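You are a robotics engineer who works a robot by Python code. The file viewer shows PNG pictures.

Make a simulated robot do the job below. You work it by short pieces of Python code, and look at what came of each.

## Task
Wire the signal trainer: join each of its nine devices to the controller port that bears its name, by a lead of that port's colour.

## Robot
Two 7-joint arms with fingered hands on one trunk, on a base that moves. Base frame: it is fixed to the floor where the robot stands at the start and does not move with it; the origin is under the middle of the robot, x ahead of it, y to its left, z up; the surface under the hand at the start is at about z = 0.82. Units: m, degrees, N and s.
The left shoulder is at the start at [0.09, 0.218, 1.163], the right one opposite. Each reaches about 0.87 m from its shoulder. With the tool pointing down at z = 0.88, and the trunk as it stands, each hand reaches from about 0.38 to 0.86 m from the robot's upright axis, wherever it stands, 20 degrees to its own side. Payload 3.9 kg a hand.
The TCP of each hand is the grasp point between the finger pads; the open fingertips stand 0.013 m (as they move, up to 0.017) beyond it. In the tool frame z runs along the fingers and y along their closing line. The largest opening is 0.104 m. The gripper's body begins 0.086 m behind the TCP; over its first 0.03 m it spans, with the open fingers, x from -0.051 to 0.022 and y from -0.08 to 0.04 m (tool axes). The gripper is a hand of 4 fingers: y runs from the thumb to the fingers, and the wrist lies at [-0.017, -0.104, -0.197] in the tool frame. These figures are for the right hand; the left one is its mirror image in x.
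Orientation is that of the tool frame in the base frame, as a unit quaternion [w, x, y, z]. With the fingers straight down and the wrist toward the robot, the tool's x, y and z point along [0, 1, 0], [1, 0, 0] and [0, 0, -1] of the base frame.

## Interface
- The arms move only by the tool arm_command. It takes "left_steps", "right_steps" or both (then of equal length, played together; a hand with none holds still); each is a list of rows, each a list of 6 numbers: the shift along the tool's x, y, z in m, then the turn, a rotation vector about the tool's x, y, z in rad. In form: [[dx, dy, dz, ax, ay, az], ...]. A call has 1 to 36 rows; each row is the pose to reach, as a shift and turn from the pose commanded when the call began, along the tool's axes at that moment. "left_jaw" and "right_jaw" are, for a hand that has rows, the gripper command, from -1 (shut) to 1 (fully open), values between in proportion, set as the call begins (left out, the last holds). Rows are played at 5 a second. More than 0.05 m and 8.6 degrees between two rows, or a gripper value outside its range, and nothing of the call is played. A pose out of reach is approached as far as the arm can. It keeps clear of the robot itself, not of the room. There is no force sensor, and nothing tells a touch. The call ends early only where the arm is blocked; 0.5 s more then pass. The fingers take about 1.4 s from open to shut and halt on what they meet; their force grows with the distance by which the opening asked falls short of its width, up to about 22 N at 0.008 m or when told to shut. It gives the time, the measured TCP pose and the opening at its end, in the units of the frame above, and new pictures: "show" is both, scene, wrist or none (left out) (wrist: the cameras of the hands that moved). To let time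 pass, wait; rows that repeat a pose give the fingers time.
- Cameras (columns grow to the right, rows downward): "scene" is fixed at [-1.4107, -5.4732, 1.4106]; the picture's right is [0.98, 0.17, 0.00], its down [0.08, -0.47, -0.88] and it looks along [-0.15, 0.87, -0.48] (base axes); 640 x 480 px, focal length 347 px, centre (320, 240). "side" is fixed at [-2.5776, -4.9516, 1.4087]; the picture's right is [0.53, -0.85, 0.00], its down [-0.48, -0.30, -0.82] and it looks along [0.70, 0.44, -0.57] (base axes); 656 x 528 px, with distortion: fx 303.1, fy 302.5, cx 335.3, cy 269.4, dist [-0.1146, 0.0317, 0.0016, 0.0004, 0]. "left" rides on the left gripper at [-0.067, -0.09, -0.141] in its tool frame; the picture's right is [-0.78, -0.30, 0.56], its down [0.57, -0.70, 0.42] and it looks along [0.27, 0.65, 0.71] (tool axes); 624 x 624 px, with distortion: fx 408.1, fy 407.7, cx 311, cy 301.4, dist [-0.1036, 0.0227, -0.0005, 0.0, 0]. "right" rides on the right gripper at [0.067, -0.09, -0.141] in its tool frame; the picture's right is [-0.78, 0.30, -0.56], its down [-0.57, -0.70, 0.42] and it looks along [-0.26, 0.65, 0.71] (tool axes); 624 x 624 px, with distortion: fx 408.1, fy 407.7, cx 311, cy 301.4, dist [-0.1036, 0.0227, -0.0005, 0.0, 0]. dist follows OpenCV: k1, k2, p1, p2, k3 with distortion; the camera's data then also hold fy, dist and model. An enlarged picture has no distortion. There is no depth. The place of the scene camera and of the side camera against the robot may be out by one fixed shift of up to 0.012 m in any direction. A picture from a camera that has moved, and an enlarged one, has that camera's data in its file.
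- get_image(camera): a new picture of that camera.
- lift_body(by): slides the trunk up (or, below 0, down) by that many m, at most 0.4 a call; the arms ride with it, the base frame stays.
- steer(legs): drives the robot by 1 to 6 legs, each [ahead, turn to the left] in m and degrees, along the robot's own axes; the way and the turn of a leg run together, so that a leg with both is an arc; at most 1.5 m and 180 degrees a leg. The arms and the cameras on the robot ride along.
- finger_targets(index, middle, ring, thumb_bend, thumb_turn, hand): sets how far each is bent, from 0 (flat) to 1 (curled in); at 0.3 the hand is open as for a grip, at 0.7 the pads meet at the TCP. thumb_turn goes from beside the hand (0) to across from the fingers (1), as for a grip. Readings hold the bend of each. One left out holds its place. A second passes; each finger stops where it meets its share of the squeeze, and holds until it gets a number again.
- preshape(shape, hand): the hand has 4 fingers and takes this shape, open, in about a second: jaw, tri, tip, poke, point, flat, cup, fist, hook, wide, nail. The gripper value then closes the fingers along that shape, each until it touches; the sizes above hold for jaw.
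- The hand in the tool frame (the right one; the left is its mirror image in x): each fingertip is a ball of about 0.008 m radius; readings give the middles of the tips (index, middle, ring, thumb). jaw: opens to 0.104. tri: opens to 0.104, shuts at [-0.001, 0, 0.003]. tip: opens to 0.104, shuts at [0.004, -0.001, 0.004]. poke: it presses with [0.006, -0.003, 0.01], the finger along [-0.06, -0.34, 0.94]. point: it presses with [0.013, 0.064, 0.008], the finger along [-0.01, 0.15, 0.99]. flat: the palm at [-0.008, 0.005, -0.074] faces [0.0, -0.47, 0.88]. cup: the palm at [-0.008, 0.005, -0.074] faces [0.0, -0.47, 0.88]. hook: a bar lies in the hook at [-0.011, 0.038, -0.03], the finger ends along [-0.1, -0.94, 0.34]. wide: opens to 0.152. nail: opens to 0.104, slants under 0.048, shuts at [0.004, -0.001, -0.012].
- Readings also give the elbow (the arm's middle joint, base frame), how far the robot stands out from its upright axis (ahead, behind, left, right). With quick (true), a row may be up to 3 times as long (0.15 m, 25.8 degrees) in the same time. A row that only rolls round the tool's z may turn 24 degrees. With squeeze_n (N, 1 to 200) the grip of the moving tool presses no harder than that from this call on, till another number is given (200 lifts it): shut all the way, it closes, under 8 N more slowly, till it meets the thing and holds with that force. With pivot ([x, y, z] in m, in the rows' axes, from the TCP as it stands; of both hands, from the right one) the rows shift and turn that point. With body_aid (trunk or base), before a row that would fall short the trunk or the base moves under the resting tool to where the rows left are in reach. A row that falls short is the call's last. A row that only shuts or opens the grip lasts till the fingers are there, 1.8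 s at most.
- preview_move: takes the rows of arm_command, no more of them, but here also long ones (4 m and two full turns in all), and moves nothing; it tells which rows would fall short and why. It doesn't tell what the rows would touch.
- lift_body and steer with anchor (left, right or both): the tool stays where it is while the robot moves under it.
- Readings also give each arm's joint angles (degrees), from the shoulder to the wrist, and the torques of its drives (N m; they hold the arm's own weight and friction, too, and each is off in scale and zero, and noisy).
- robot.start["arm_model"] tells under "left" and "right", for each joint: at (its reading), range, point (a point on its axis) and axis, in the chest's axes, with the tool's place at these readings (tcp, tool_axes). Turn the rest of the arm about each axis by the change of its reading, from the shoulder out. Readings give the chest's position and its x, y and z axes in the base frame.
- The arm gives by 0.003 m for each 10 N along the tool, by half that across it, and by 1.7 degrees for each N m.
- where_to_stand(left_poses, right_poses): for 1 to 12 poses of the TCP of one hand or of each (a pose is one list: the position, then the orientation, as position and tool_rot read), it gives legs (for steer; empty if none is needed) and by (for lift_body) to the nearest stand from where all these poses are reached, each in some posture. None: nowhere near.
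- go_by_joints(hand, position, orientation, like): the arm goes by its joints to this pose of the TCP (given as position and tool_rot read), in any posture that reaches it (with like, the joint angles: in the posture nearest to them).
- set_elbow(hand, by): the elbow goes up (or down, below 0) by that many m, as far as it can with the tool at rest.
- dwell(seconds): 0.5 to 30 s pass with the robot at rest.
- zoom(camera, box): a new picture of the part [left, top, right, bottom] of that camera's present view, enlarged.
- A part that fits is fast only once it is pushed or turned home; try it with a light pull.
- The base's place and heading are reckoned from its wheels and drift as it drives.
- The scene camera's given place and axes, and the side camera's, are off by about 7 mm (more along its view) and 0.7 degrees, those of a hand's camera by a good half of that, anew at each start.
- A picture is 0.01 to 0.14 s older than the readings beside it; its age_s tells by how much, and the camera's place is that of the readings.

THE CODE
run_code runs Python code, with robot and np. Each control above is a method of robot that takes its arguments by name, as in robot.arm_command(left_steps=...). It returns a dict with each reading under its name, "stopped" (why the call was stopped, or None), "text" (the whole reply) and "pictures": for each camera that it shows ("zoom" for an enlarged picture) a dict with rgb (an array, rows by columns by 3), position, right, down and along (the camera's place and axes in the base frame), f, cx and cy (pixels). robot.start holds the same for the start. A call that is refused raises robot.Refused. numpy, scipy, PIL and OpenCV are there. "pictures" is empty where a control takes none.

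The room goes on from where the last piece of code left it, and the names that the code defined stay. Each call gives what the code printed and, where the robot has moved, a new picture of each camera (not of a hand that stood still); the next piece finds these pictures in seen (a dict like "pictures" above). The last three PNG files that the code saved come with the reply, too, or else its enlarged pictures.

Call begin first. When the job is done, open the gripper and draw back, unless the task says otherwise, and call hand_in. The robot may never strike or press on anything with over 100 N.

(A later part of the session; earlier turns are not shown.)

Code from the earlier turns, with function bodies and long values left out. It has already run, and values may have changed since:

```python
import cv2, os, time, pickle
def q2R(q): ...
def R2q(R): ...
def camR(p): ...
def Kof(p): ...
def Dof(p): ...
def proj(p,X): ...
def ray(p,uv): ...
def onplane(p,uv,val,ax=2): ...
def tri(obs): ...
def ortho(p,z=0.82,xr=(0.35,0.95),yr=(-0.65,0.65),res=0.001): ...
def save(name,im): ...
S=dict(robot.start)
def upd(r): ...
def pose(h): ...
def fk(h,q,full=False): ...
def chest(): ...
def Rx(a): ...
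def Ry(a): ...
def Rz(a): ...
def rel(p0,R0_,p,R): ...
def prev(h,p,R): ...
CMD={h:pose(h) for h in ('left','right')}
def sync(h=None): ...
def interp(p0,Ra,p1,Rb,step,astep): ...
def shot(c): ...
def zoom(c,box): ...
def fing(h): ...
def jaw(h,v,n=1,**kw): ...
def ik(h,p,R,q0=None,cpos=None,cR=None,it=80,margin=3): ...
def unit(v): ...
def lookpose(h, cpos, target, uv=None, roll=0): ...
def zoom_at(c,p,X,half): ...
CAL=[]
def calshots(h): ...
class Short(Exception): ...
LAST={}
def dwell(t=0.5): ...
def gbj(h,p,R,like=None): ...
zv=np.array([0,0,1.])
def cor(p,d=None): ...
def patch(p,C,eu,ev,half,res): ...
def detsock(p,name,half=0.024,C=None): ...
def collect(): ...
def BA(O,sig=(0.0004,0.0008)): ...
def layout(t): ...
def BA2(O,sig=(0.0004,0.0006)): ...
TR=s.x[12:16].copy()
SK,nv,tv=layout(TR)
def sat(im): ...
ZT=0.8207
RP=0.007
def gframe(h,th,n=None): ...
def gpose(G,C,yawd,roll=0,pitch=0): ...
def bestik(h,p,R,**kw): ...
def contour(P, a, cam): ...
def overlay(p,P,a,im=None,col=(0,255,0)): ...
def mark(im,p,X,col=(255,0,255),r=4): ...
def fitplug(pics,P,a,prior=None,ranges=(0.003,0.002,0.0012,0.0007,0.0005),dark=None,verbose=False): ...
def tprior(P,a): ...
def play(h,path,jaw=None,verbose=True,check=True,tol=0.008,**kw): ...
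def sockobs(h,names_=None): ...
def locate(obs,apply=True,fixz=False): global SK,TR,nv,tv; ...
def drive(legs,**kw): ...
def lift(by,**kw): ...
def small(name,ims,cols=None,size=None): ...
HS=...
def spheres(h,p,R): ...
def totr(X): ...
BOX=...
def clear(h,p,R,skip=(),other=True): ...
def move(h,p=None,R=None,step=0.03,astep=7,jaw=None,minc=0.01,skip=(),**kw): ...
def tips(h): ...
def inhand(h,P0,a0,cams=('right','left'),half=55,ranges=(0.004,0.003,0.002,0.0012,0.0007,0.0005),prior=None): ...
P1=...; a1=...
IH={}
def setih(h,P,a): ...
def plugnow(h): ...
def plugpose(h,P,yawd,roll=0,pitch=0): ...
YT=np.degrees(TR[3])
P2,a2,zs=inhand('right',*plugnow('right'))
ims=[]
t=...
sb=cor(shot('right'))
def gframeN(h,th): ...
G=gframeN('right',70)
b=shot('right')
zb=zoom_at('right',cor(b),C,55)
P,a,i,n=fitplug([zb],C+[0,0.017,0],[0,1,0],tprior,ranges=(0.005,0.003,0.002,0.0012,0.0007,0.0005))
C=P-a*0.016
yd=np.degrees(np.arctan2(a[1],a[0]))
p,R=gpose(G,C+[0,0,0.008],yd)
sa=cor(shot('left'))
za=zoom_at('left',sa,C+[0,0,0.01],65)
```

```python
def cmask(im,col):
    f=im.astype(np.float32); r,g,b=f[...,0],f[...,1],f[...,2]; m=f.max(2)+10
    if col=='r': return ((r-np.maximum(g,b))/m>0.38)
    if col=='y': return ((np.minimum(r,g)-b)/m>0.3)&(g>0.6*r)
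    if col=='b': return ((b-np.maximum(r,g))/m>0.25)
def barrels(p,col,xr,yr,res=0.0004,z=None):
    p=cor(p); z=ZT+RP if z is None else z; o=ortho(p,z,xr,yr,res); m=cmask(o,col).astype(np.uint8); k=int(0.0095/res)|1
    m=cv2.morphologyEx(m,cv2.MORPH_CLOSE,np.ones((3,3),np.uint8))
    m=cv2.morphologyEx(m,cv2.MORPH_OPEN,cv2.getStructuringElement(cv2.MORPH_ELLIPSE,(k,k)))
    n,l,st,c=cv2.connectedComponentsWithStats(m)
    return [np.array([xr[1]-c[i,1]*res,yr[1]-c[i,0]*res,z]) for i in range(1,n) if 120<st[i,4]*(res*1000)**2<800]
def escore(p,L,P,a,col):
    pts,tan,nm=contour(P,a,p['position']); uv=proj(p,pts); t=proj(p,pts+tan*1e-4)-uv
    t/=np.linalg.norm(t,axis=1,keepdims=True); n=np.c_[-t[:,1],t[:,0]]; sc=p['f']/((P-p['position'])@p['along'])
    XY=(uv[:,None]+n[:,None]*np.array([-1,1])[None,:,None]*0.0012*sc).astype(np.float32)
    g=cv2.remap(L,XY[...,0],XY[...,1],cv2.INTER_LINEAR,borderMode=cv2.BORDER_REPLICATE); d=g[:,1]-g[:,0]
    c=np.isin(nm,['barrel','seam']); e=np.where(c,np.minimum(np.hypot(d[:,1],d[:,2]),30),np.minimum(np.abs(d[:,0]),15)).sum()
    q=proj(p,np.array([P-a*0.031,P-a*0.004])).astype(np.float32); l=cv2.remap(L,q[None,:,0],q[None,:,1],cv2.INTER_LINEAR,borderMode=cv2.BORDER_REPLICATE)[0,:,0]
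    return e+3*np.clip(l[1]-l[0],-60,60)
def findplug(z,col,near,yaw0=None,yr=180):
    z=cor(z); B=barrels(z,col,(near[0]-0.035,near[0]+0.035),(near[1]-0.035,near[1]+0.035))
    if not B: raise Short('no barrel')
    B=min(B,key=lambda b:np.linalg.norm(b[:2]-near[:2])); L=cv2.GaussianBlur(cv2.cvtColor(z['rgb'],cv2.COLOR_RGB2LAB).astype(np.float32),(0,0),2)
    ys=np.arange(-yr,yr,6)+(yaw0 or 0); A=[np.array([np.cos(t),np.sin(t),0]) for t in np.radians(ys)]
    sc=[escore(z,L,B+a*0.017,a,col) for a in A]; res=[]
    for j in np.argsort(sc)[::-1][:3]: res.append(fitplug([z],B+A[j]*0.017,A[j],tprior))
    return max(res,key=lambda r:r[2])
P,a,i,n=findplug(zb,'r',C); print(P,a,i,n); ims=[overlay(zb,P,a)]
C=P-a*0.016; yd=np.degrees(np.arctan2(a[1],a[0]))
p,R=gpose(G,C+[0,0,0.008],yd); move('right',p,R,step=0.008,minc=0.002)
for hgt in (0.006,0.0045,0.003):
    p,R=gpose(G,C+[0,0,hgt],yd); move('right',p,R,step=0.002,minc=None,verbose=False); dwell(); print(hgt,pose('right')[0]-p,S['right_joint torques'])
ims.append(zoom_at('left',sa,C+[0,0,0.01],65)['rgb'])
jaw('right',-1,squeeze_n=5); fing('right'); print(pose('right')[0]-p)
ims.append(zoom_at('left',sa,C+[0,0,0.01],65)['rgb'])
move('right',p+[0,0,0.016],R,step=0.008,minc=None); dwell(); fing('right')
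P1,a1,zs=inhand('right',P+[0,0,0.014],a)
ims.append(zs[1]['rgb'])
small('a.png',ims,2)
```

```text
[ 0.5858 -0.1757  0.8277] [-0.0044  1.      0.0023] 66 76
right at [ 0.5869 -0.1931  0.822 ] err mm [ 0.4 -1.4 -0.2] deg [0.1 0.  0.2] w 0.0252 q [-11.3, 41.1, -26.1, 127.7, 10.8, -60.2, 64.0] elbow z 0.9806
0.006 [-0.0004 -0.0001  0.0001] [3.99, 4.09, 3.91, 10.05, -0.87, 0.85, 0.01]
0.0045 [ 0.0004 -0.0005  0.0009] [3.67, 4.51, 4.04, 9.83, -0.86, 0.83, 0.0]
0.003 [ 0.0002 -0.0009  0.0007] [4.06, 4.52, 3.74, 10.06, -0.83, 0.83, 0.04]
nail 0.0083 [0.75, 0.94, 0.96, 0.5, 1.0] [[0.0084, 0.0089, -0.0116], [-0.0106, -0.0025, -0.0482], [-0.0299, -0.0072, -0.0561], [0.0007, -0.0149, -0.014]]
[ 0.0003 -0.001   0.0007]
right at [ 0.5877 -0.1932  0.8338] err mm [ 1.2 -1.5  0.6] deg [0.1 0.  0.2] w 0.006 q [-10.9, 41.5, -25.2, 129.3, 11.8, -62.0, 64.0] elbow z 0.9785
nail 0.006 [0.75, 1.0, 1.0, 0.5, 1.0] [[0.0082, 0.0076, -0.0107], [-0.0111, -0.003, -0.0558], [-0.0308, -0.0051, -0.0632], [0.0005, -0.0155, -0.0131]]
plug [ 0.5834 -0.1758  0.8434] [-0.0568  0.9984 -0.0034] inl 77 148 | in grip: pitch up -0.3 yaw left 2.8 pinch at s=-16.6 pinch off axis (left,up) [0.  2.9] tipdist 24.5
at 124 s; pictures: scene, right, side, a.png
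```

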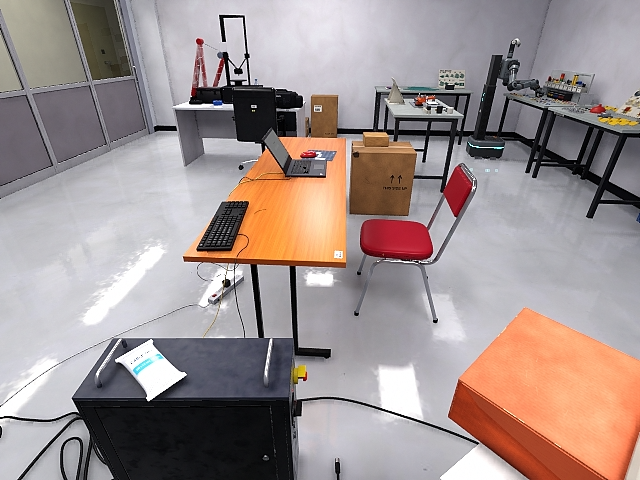

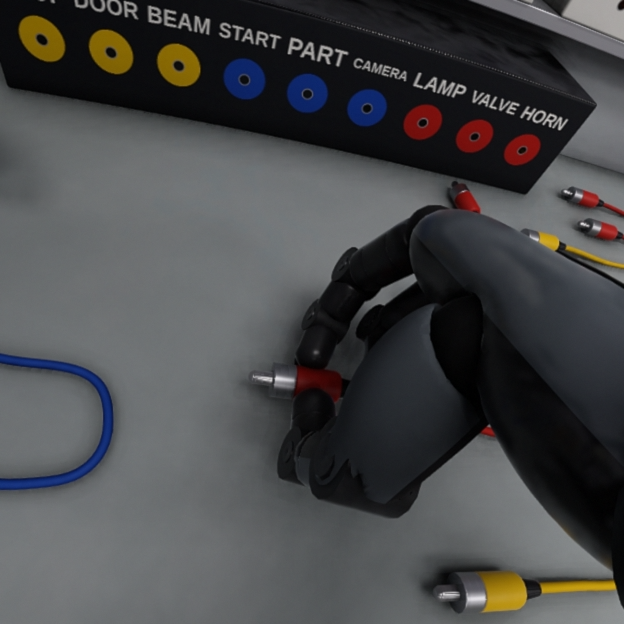

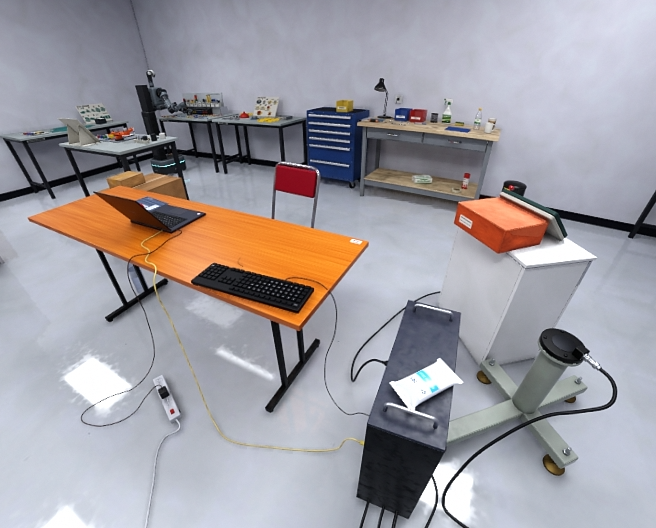

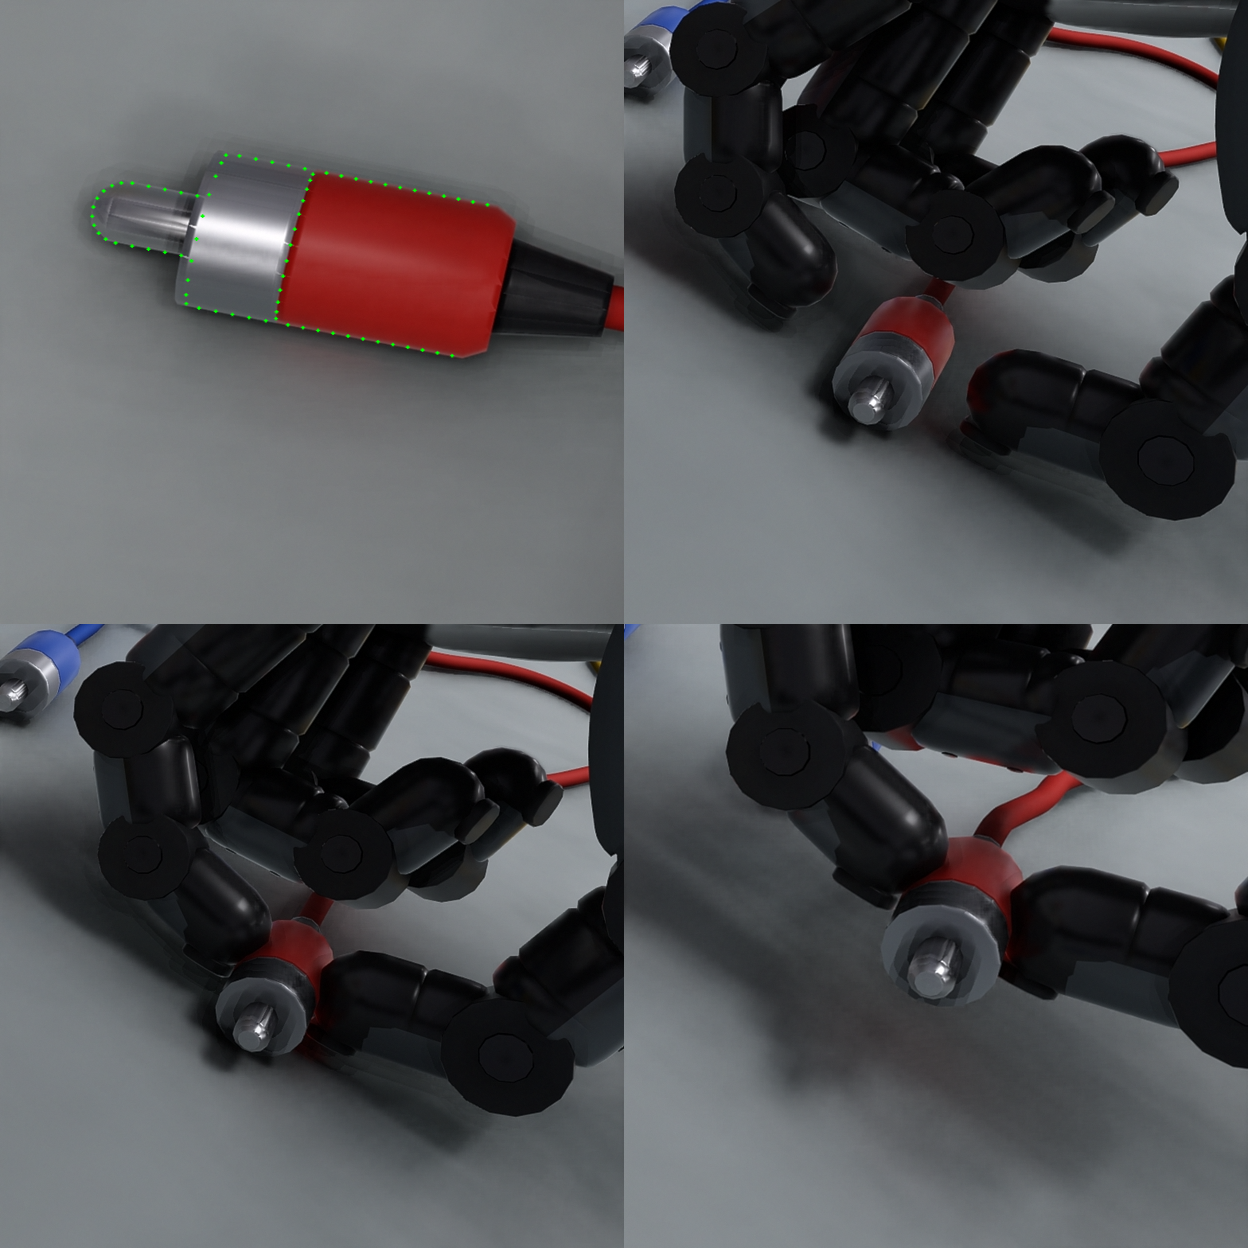

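```python
ims=[]
for sq,t in ((5,10),(12,10),(22,10),(22,10)):
    jaw('right',-1,n=1,squeeze_n=sq); dwell(t); fing('right')
    P1,a1,zs=inhand('right',P1,a1); setih('right',P1,a1)
small('a.png',[overlay(z,P1,a1) for z in zs],2)
```

```text
nail 0.0065 [0.75, 1.0, 1.0, 0.5, 1.0] [[0.0081, 0.0083, -0.0118], [-0.0111, -0.003, -0.0558], [-0.0308, -0.0051, -0.0632], [-0.0006, -0.0165, -0.0131]]
plug [ 0.5834 -0.1758  0.8436] [-0.0508  0.9987 -0.0043] inl 84 148 | in grip: pitch up -0.4 yaw left 2.5 pinch at s=-17.2 pinch off axis (left,up) [0.3 2.9] tipdist 26.3
in tool [18.2 -8.7 -3.8] [ 0.893  -0.292   0.3425]
nail 0.0051 [0.75, 1.0, 1.0, 0.5, 1.0] [[0.0079, 0.0081, -0.0099], [-0.0112, -0.002, -0.0564], [-0.0306, -0.0034, -0.0644], [0.0002, -0.0144, -0.013]]
plug [ 0.5839 -0.1756  0.8432] [-0.0373  0.9993  0.0043] inl 82 148 | in grip: pitch up 0.1 yaw left 1.7 pinch at s=-17.0 pinch off axis (left,up) [-0.5  2.6] tipdist 24.0
in tool [18.4 -8.3 -3.3] [ 0.8997 -0.2793  0.3354]
nail 0.0053 [0.75, 1.0, 1.0, 0.5, 1.0] [[0.0079, 0.0081, -0.0099], [-0.0107, -0.0019, -0.0568], [-0.03, -0.004, -0.0648], [0.0002, -0.0144, -0.013]]
plug [ 0.584  -0.1758  0.8436] [-0.036   0.9993  0.0091] inl 79 148 | in grip: pitch up 0.4 yaw left 1.6 pinch at s=-16.9 pinch off axis (left,up) [-0.4  2.3] tipdist 24.0
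in tool [18.4 -8.2 -3.7] [ 0.9017 -0.2783  0.331 ]
nail 0.0053 [0.75, 1.0, 1.0, 0.5, 1.0] [[0.0079, 0.0081, -0.0099], [-0.0107, -0.0019, -0.0568], [-0.03, -0.004, -0.0648], [0.0002, -0.0144, -0.013]]
plug [ 0.584  -0.1758  0.8436] [-0.0352  0.9993  0.0084] inl 79 148 | in grip: pitch up 0.4 yaw left 1.6 pinch at s=-16.9 pinch off axis (left,up) [-0.5  2.3] tipdist 24.0
in tool [18.4 -8.2 -3.7] [ 0.9017 -0.2775  0.3316]
at 166 s; pictures: scene, side, a.png
```

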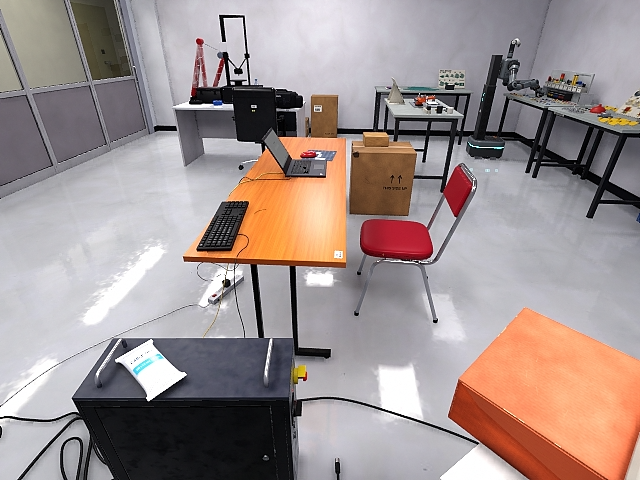

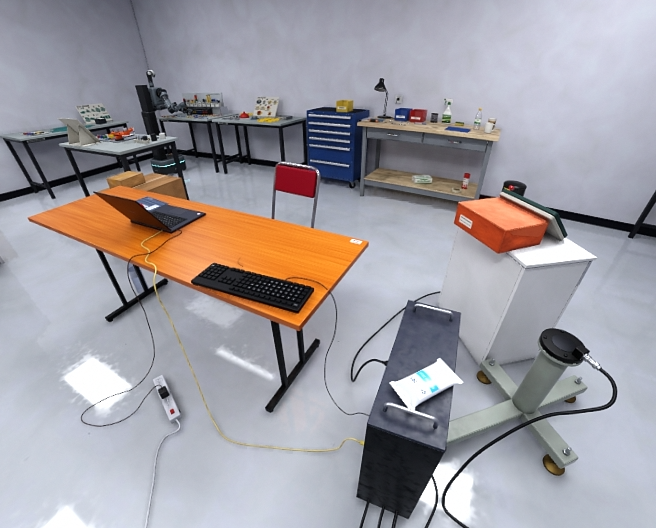

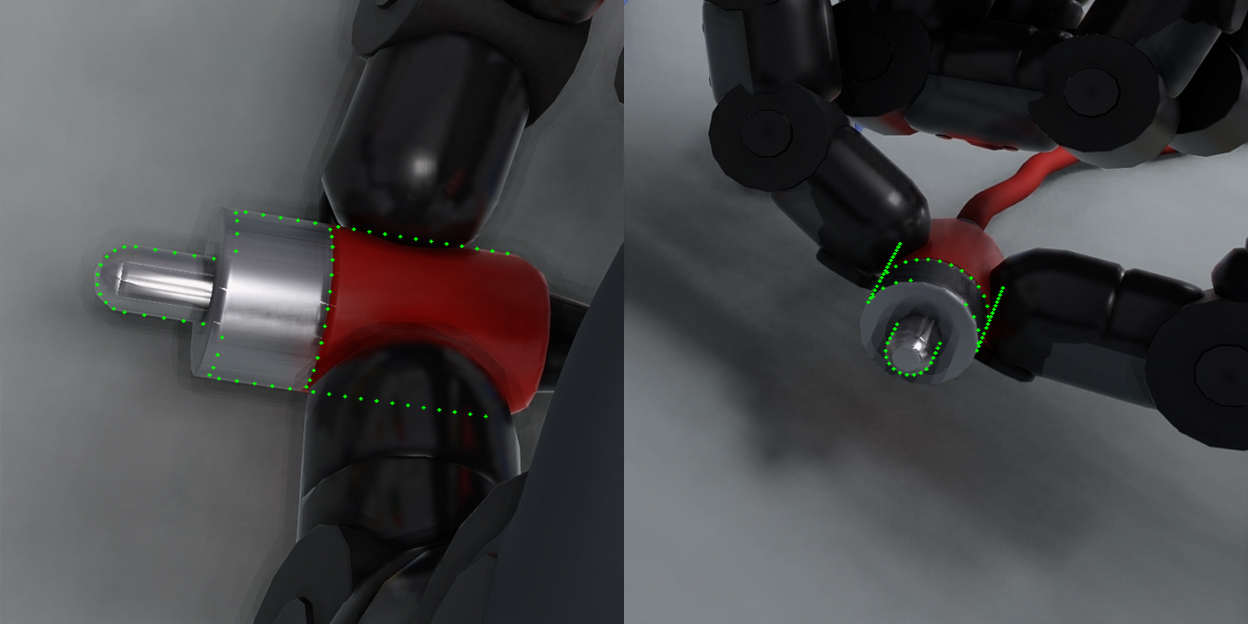

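```python
def drawbox(im,p,lo,hi,col=(0,255,0)):
    p=cor(p); c=np.array([[x,y,z] for x in (lo[0],hi[0]) for y in (lo[1],hi[1]) for z in (lo[2],hi[2])])
    X=TR[:3]+c[:,:1]*nv+c[:,1:2]*tv+c[:,2:]*zv
    for i in range(8):
        for j in range(i):
            if bin(i^j).count('1')==1:
                L=X[i]+np.linspace(0,1,30)[:,None]*(X[j]-X[i]); L=L[(L-p['position'])@p['along']>0.05]
                if len(L)>1: cv2.polylines(im,[np.clip(proj(p,L),-5000,5000).astype(np.int32)],False,col,1,cv2.LINE_AA)
    return im
ims=[]
for k in (3,2,14):
    p=CAL[k][0]; im=p['rgb'].copy()
    for b in ('ctrl','shelf','lamp','beam','back','legR'): drawbox(im,p,*BOX[b])
    ims.append(im)
sa=shot('left'); im=sa['rgb'].copy(); c,r=spheres('right',*pose('right')); mark(im,sa,c); ims.append(im)
small('a.png',ims,2)
z=zoom('side',[150,75,210,125]); save('b.png',z['rgb'])
```

```text
at 166 s; pictures: a.png, b.png
```

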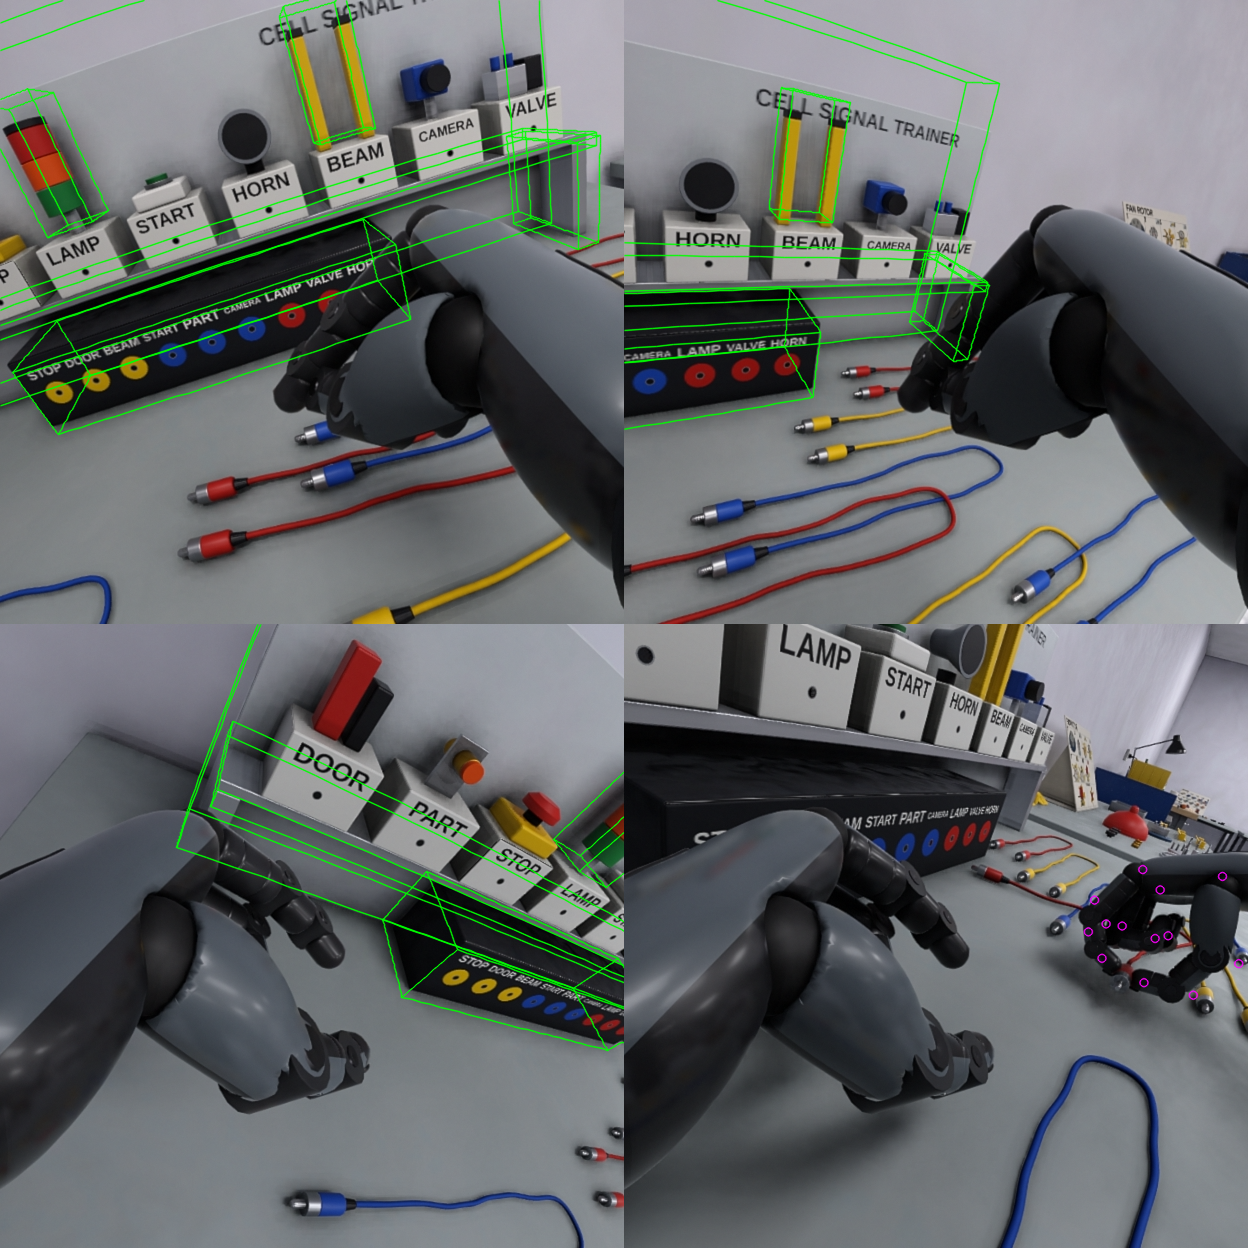

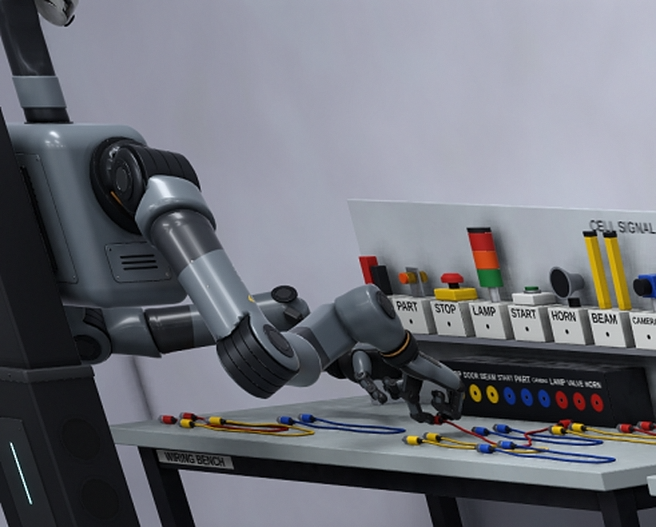

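```python
p,R=pose('right'); sa=cor(shot('left'))
z=zoom_at('left',sa,p+R@np.array([-0.01,0,-0.04]),85)
ims=[]
for x in (-0.002,-0.022):
    im,ok,X=patch(cor(z),p+R@np.array([x,0,-0.045]),-R[:,1],R[:,2],0.06,0.0002)
    im=(255*(im/255.)**0.55).astype(np.uint8)
    for k in range(0,601,50):
        cv2.line(im,(k,0),(k,600),(0,200,0) if k==300 else (0,90,0),1); cv2.line(im,(0,k),(600,k),(0,200,0) if k==300 else (0,90,0),1)
    ims.append(im)
small('a.png',ims)
```

```text
at 166 s; pictures: a.png
```

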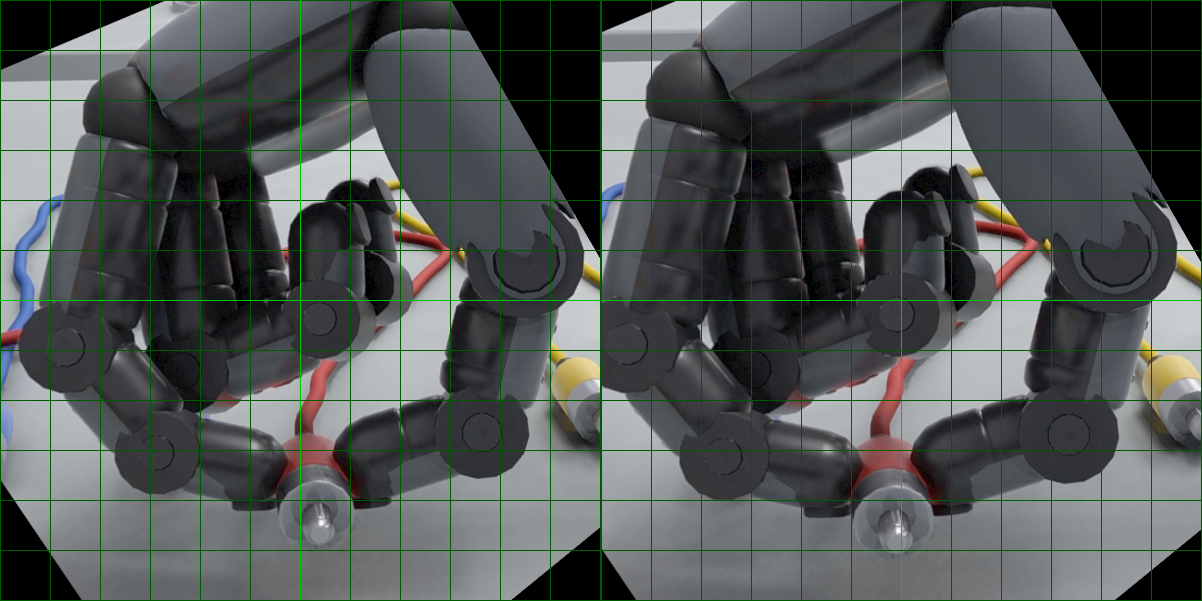

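```python
HS[0]=[0.008,0.014,-0.012,0.0085]; HS[1]=[0.011,0.03,-0.017,0.011]; HS[2]=[0.013,0.044,-0.038,0.012]
HS[4]=[0.001,-0.018,-0.013,0.0085]; HS[5]=[0,-0.039,-0.02,0.011]; HS[6]=[0,-0.048,-0.054,0.014]
HS[8]=[-0.011,0.027,-0.031,0.011]; HS[9]=[-0.032,0.022,-0.04,0.011]; HS[16,3]=0.02
BOX['dev']=([0.035,-0.44,0.08],[0.12,0.44,0.147]); BOX['shelf']=([0.025,-0.46,0.074],[0.12,0.46,0.085]); BOX['lamp']=([0.045,-0.125,0.15],[0.1,-0.075,0.265]); BOX['back']=([0.10,-0.48,-0.05],[0.2,0.48,0.31])
FING=('itip','idip','ttip','tip_','mpip','rpip')
def putdown(h,P,yawd,z=0.0008):
    p,R=plugpose(h,np.r_[P[:2],ZT+RP+0.012],yawd); move(h,p,R,step=0.012,astep=5,minc=0.0,verbose=False)
    p,R=plugpose(h,np.r_[P[:2],ZT+RP+z],yawd); move(h,p,R,step=0.004,minc=None,verbose=False)
    jaw(h,-0.52,squeeze_n=5); move(h,p+[0,0,0.04],R,step=0.012,minc=None)
putdown('right',np.array([0.578,-0.172]),92)
def topview(pics,xr=(0.3,0.9),yr=(-0.8,0.42),res=0.001,name='top.png',z=ZT+0.003):
    out=None
    for p in pics:
        p=cor(p); xs=np.arange(xr[1],xr[0],-res); ys=np.arange(yr[1],yr[0],-res)
        X=np.stack(np.broadcast_arrays(xs[:,None],ys[None,:],z),-1); uv=proj(p,X).astype(np.float32)
        im=cv2.remap(p['rgb'],uv[...,0],uv[...,1],cv2.INTER_CUBIC); d=X-p['position']; dist=np.linalg.norm(d,axis=-1)
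        m=np.ones((624,624),np.uint8); poly=np.array([[624,260],[470,200],[410,195],[335,255],[270,340],[255,440],[290,510],[390,535],[480,480],[570,560],[624,624]])
        if p['cam']=='left': poly[:,0]=624-poly[:,0]
        cv2.fillPoly(m,[poly],0)
        ok=(cv2.remap(m,uv[...,0],uv[...,1],cv2.INTER_NEAREST)>0)&(d@p['along']>0.02)
        w=ok*(np.abs(d[...,2])/dist)**2/dist
        if out is None: out=im*ok[...,None]; W=w
        else: s_=w>W; out[s_]=im[s_]; W=np.maximum(W,w)
    out=np.ascontiguousarray(out.astype(np.uint8))
    for x in np.arange(np.ceil(xr[0]*10)/10,xr[1],0.1):
        r=int((xr[1]-x)/res); cv2.line(out,(0,r),(12,r),(0,255,0),1); cv2.putText(out,'%.1f'%x,(14,r+4),0,0.4,(0,255,0),1)
        for y in np.arange(np.ceil(yr[0]*10)/10,yr[1],0.1): cv2.circle(out,(int((yr[1]-y)/res),r),1,(0,255,0),-1)
    for y in np.arange(np.ceil(yr[0]*10)/10,yr[1],0.1):
        c=int((yr[1]-y)/res); cv2.putText(out,'%.1f'%y,(c-14,out.shape[0]-4),0,0.4,(0,255,0),1)
    save(name,out); return out
move('left',CMD['left'][0]+[-0.02,0.22,0.12])
lift(0.05)
G=gframeN('right',65)
p,R=gpose(G,[0.58,-0.42,1.03],90); move('right',p,R); dwell(); s1=shot('right')
p,R=gpose(G,[0.58,-0.17,1.03],90); move('right',p,R); dwell(); s2=shot('right')
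topview([s1,s2,shot('left')]);
```

```text
right at [ 0.5812 -0.19    0.859 ] err mm [-0.5 -0.5  0.5] deg [ 0.  -0.1  0.1] w 0.0251 q [-10.6, 43.0, -24.4, 133.5, 12.7, -65.9, 64.9] elbow z 0.9872
left at [0.6191 0.2085 0.9915] err mm [0.9 0.9 0.1] deg [-0.1  0.  -0.1] w 0.0305 q [7.8, 54.4, -0.5, 103.4, 121.9, -68.5, -7.9] elbow z 1.0415
chest [0.1209, -0.0007, 1.2531] None
right at [ 0.5802 -0.4166  1.0192] err mm [-0.4  2.2  2.6] deg [ 0.  -0.1  0.1] w 0.0251 q [-24.2, 57.9, 25.3, 125.8, 69.6, -64.4, 35.1] elbow z 1.1238
right at [ 0.5794 -0.1682  1.0161] err mm [-1.2  0.6 -0.5] deg [-0.2 -0.2  0.1] w 0.0251 q [-3.8, 30.4, -15.1, 143.8, 19.9, -87.3, 59.1] elbow z 1.0009
at 180 s; pictures: scene, right, left, side, top.png
```

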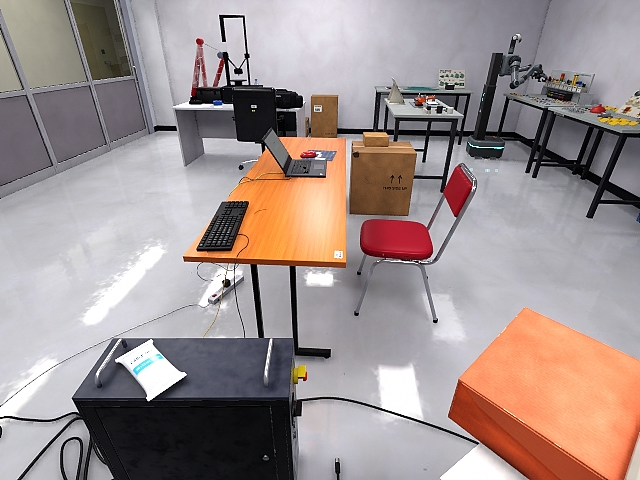

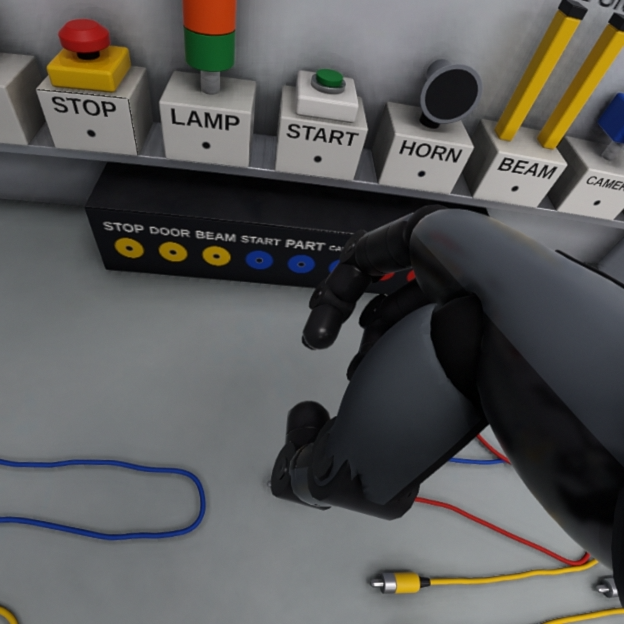

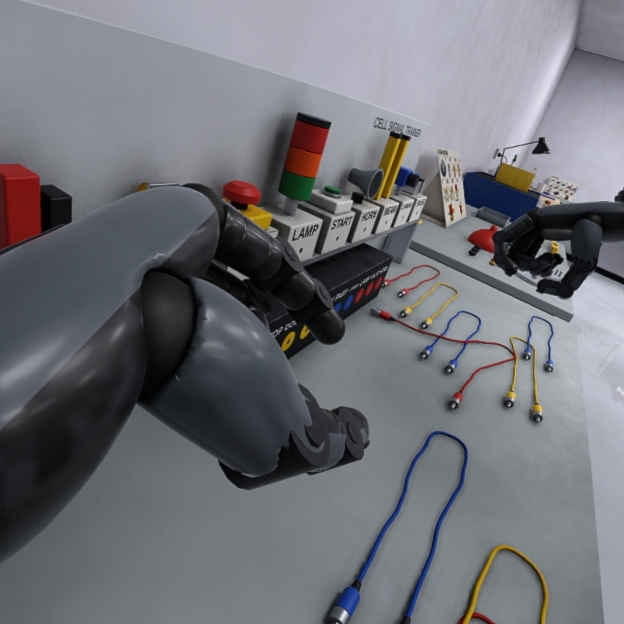

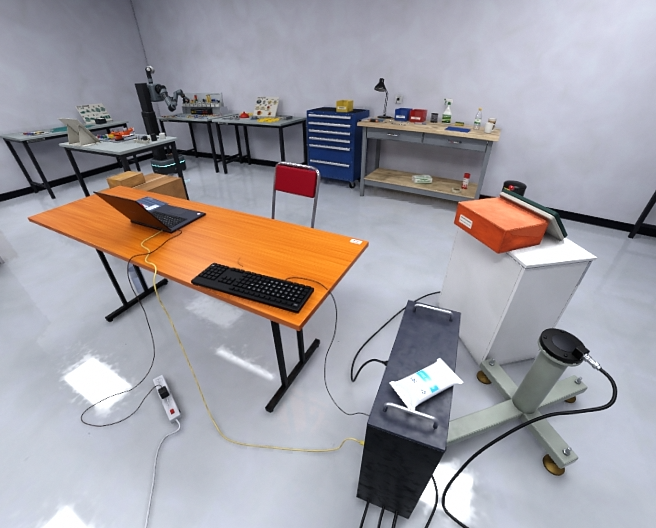

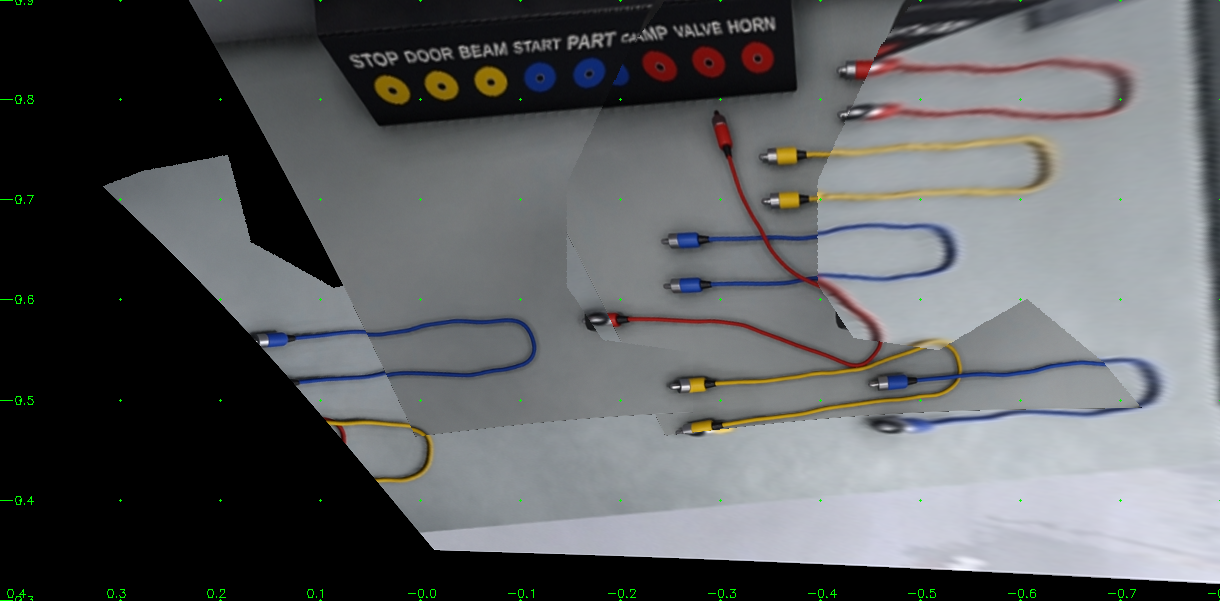

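```python
HS_N=HS.copy(); HS_T=HS.copy()
HS_T[0]=[0.008,0.017,0.004,0.0085]; HS_T[1]=[0.01,0.026,-0.012,0.01]; HS_T[2]=[0.012,0.036,-0.036,0.012]
HS_T[4]=[0.0,-0.02,0.003,0.0085]; HS_T[5]=[0,-0.038,-0.014,0.011]; HS_T[6]=[0,-0.046,-0.05,0.014]
def setshape(h,sh,th=65,op=-0.52):
    global G,HS
    if S[h+'_shape']!=sh: upd(robot.preshape(shape=sh,hand=h))
    jaw(h,op,squeeze_n=5)
    G=gframeN(h,th) if sh=='nail' else gframe(h,th); HS=HS_N if sh=='nail' else HS_T
def yawof(a): return float(np.degrees(np.arctan2(a[1],a[0])))
def adir(y): return np.array([np.cos(np.radians(y)),np.sin(np.radians(y)),0])
def look(h,col,xy,yd,up=0.06,back=0.04,yr=180):
    C=np.r_[xy[:2],ZT+RP]
    p,R=gpose(G,C-adir(yd)*back+[0,0,up],yd)
    p0,R0_=CMD[h]
    if np.linalg.norm(p0[:2]-p[:2])>0.06 and p0[2]>p[2]+0.03: move(h,np.r_[p[:2],p[2]+0.03],R,verbose=False)
    move(h,p,R,verbose=False); dwell()
    b=cor(shot(h)); B=barrels(b,col,(C[0]-0.04,C[0]+0.04),(C[1]-0.04,C[1]+0.04))
    if B: C=min(B,key=lambda q:np.linalg.norm(q-C))
    z=zoom_at(h,b,C,60); P,a,i,n=findplug(z,col,C,yd,yr)
    print('found',P,'yaw %.1f'%yawof(a),'pitch %.1f'%np.degrees(a[2]),'inl',i,n); LAST['look']=overlay(z,P,a)
    if i<45: raise Short('poor fit')
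    return P,a
def grab(h,P,a,hgt=0.003,s=0.016,up=0.016):
    C=P-a*s; C[2]=ZT+RP; yd=yawof(a)
    p,R=gpose(G,C+[0,0,0.03],yd); move(h,p,R,verbose=False,minc=0.004)
    p,R=gpose(G,C+[0,0,0.008],yd); move(h,p,R,step=0.008,minc=0.002,verbose=False)
    e=pose(h)[0]-p; e[2]=0
    p,R=gpose(G,C+[0,0,hgt],yd); move(h,p-0.5*e,R,step=0.0025,minc=None,verbose=False); dwell()
    e=pose(h)[0]-p; pg,Rg=pose(h); IH[h]=(Rg.T@(P-pg),Rg.T@a)
    jaw(h,-1,squeeze_n=5); w=S[h+'_width']
    move(h,p+[0,0,up],R,step=0.008,minc=None,verbose=False); t=tips(h)
    print('grab err',(e*1000).round(1),'w',w,S[h+'_width'],'tipdist %.1f'%(np.linalg.norm(t[0]-t[3])*1000))
setshape('right','tip',62)
P,a=look('right','y',[0.745,-0.368],92)
save('a.png',LAST['look'])
C=P-a*0.016; print(clear('right',*gpose(G,C+[0,0,0.0035],yawof(a)),skip=('itip','ttip')))
```

```text
found [ 0.741  -0.3485  0.8279] yaw 93.2 pitch 0.0 inl 63 76
(np.float64(0.014713222549901706), 'idip', 'table')
at 187 s; pictures: scene, right, side, a.png
```

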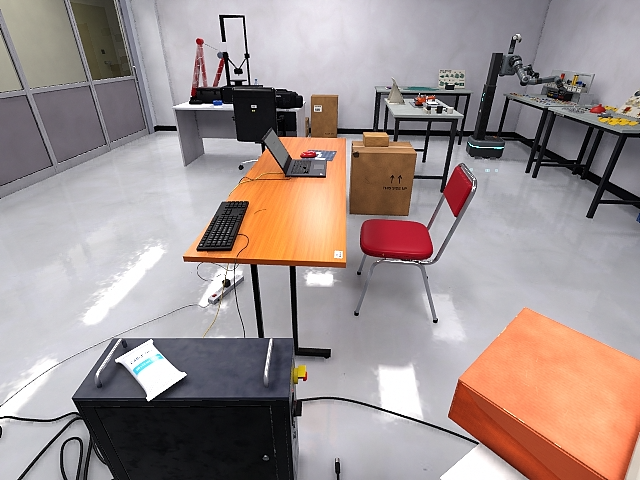

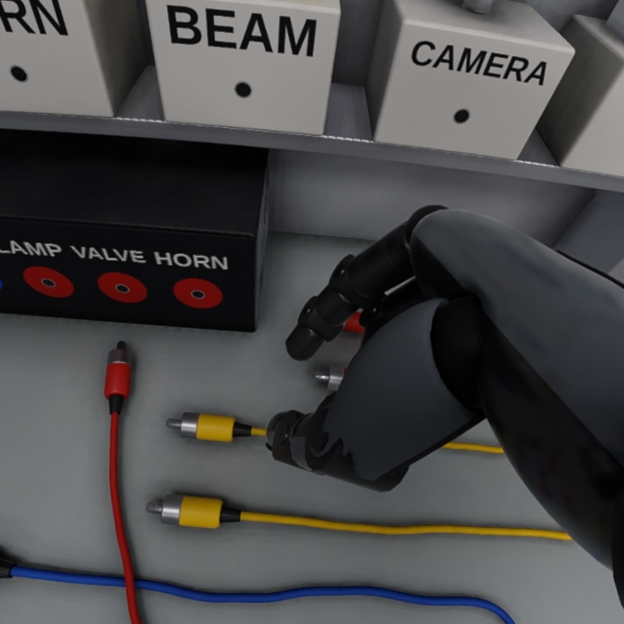

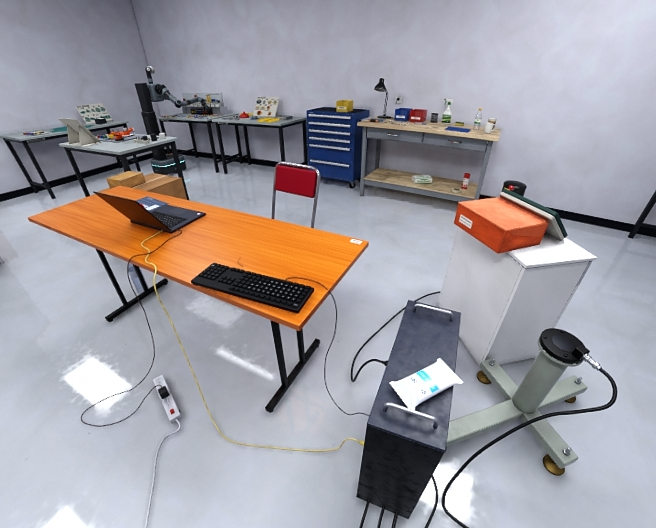

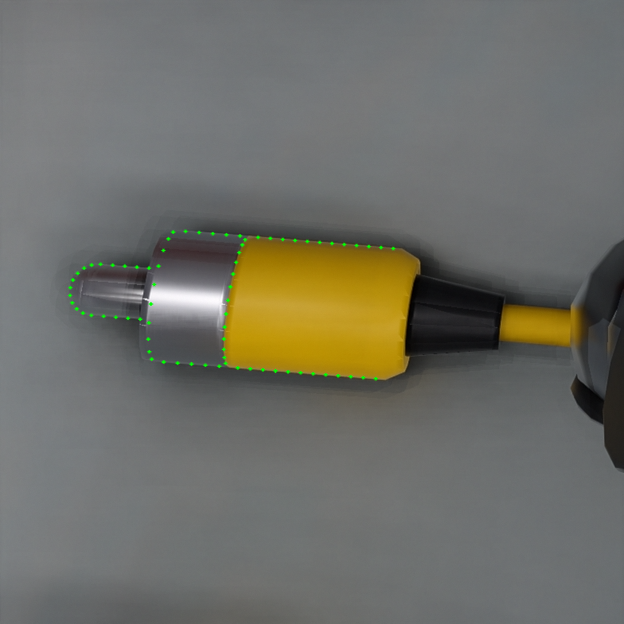

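```python
def carry(h,P,yd,roll=0,pitch=0,step=0.02,astep=6,**kw):
    p,R=plugpose(h,np.array(P,float),yd,roll,pitch); return move(h,p,R,step=step,astep=astep,**kw)
grab('right',P,a,hgt=0.003,up=0.018)
carry('right',[0.722,-0.30,ZT+RP+0.018],93,minc=0.004)
carry('right',[0.68,-0.10,ZT+RP+0.014],80,minc=0.004); s1=shot('right')
putdown('right',np.array([0.68,-0.10]),80)
move('right',CMD['right'][0]+[-0.02,0,0.04])
setshape('right','nail',65)
P,a=look('right','y',[0.677,-0.116],80)
small('a.png',[s1['rgb'],LAST['look']],size=500)
```

```text
grab err [-0.6  0.3  1. ] w 0.0083 0.0001 tipdist 16.1
right at [ 0.7203 -0.3208  0.8505] err mm [-1.3  0.   0.4] deg [-0.3  0.  -0.3] w 0.0001 q [7.7, 29.8, -2.1, 93.0, 43.2, -59.2, 24.7] elbow z 1.0094
right at [ 0.6743 -0.1196  0.8466] err mm [-0.6  0.6  0.5] deg [-0.2  0.4  0.1] w 0.0001 q [-0.3, 12.5, -24.5, 106.8, -1.4, -61.4, 63.8] elbow z 0.9673
right at [ 0.6754 -0.1197  0.8731] err mm [0.5 0.5 0.2] deg [-0.1  0.3 -0.1] w 0.0268 q [0.8, 13.2, -24.0, 110.3, -0.2, -65.7, 63.7] elbow z 0.9716
right at [ 0.6544 -0.1197  0.912 ] err mm [-0.5  0.5 -0.9] deg [-0.   0.2  0.1] w 0.0268 q [-0.8, 13.3, -24.1, 118.8, -0.6, -72.5, 63.4] elbow z 0.972
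Traceback (most recent call last):
  File "code31", line 10, in <module>
    P,a=look('right','y',[0.677,-0.116],80)
        ~~~~^^^^^^^^^^^^^^^^^^^^^^^^^^^^^^^
  File "code30", line 20, in look
    z=zoom_at(h,b,C,60); P,a,i,n=findplug(z,col,C,yd,yr)
                                 ~~~~~~~~^^^^^^^^^^^^^^^
  File "code25", line 23, in findplug
    if not B: raise Short('no barrel')
              ^^^^^^^^^^^^^^^^^^^^^^^^
Short: no barrel
at 205 s; pictures: scene, right, side, 384_zoom.png
```

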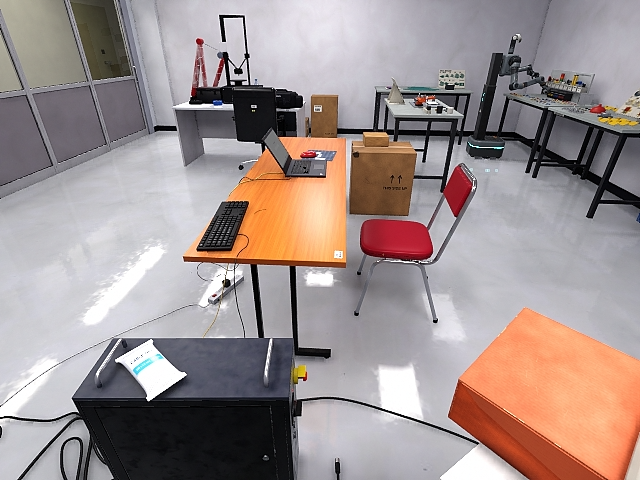

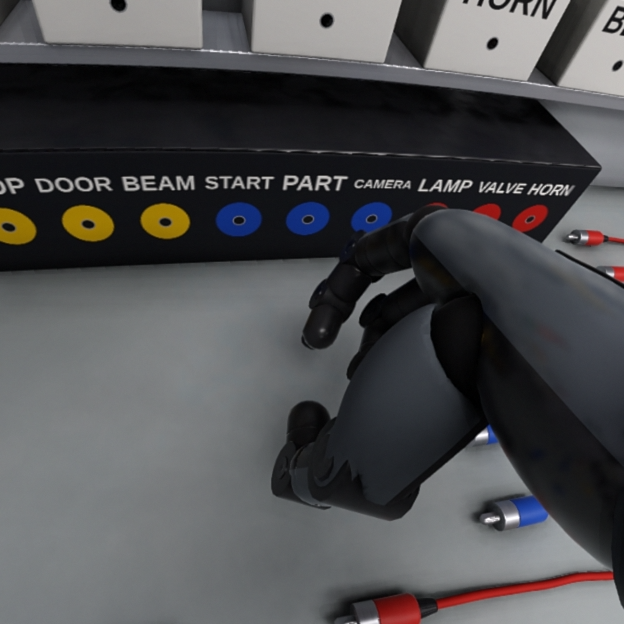

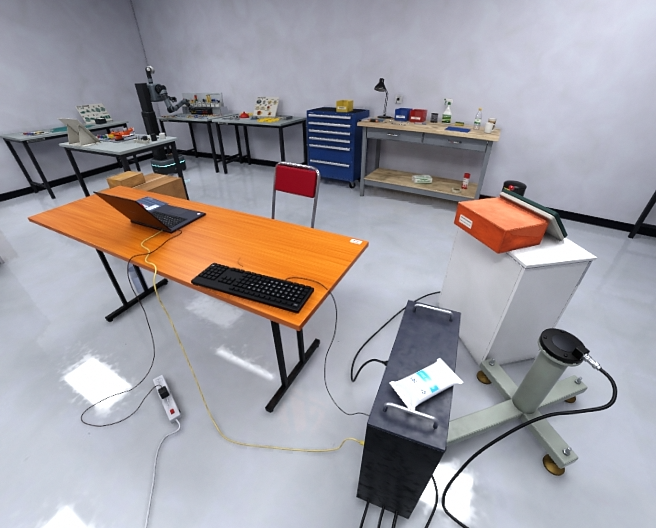

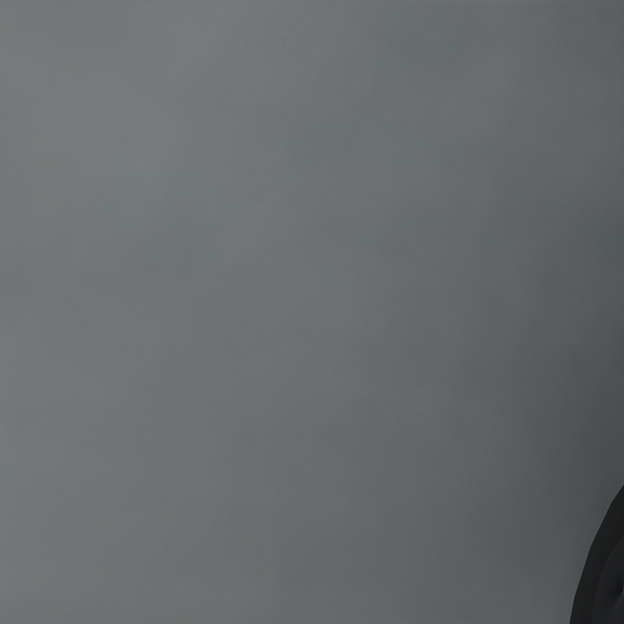

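```python
def tipdist(h): t=tips(h); return np.linalg.norm(t[0]-t[3])
def held(h):
    if tipdist(h)<0.0205: raise Short('plug not held, tipdist %.1f'%(tipdist(h)*1000))
move('right',CMD['right'][0]+[-0.02,0,0.03])
setshape('right','tip',62)
P,a=look('right','y',[0.741,-0.365],92)
small('a.png',[LAST['look']],size=400)
```

```text
right at [ 0.6495 -0.1533  0.9056] err mm [-1.3  1.   1.3] deg [-0. -0. -0.] w 0.0244 q [-2.2, 16.9, -22.0, 119.8, 1.1, -72.4, 61.4] elbow z 0.9736
found [ 0.7411 -0.3505  0.8279] yaw 95.5 pitch 0.1 inl 62 76
at 212 s; pictures: scene, right, side, a.png
```

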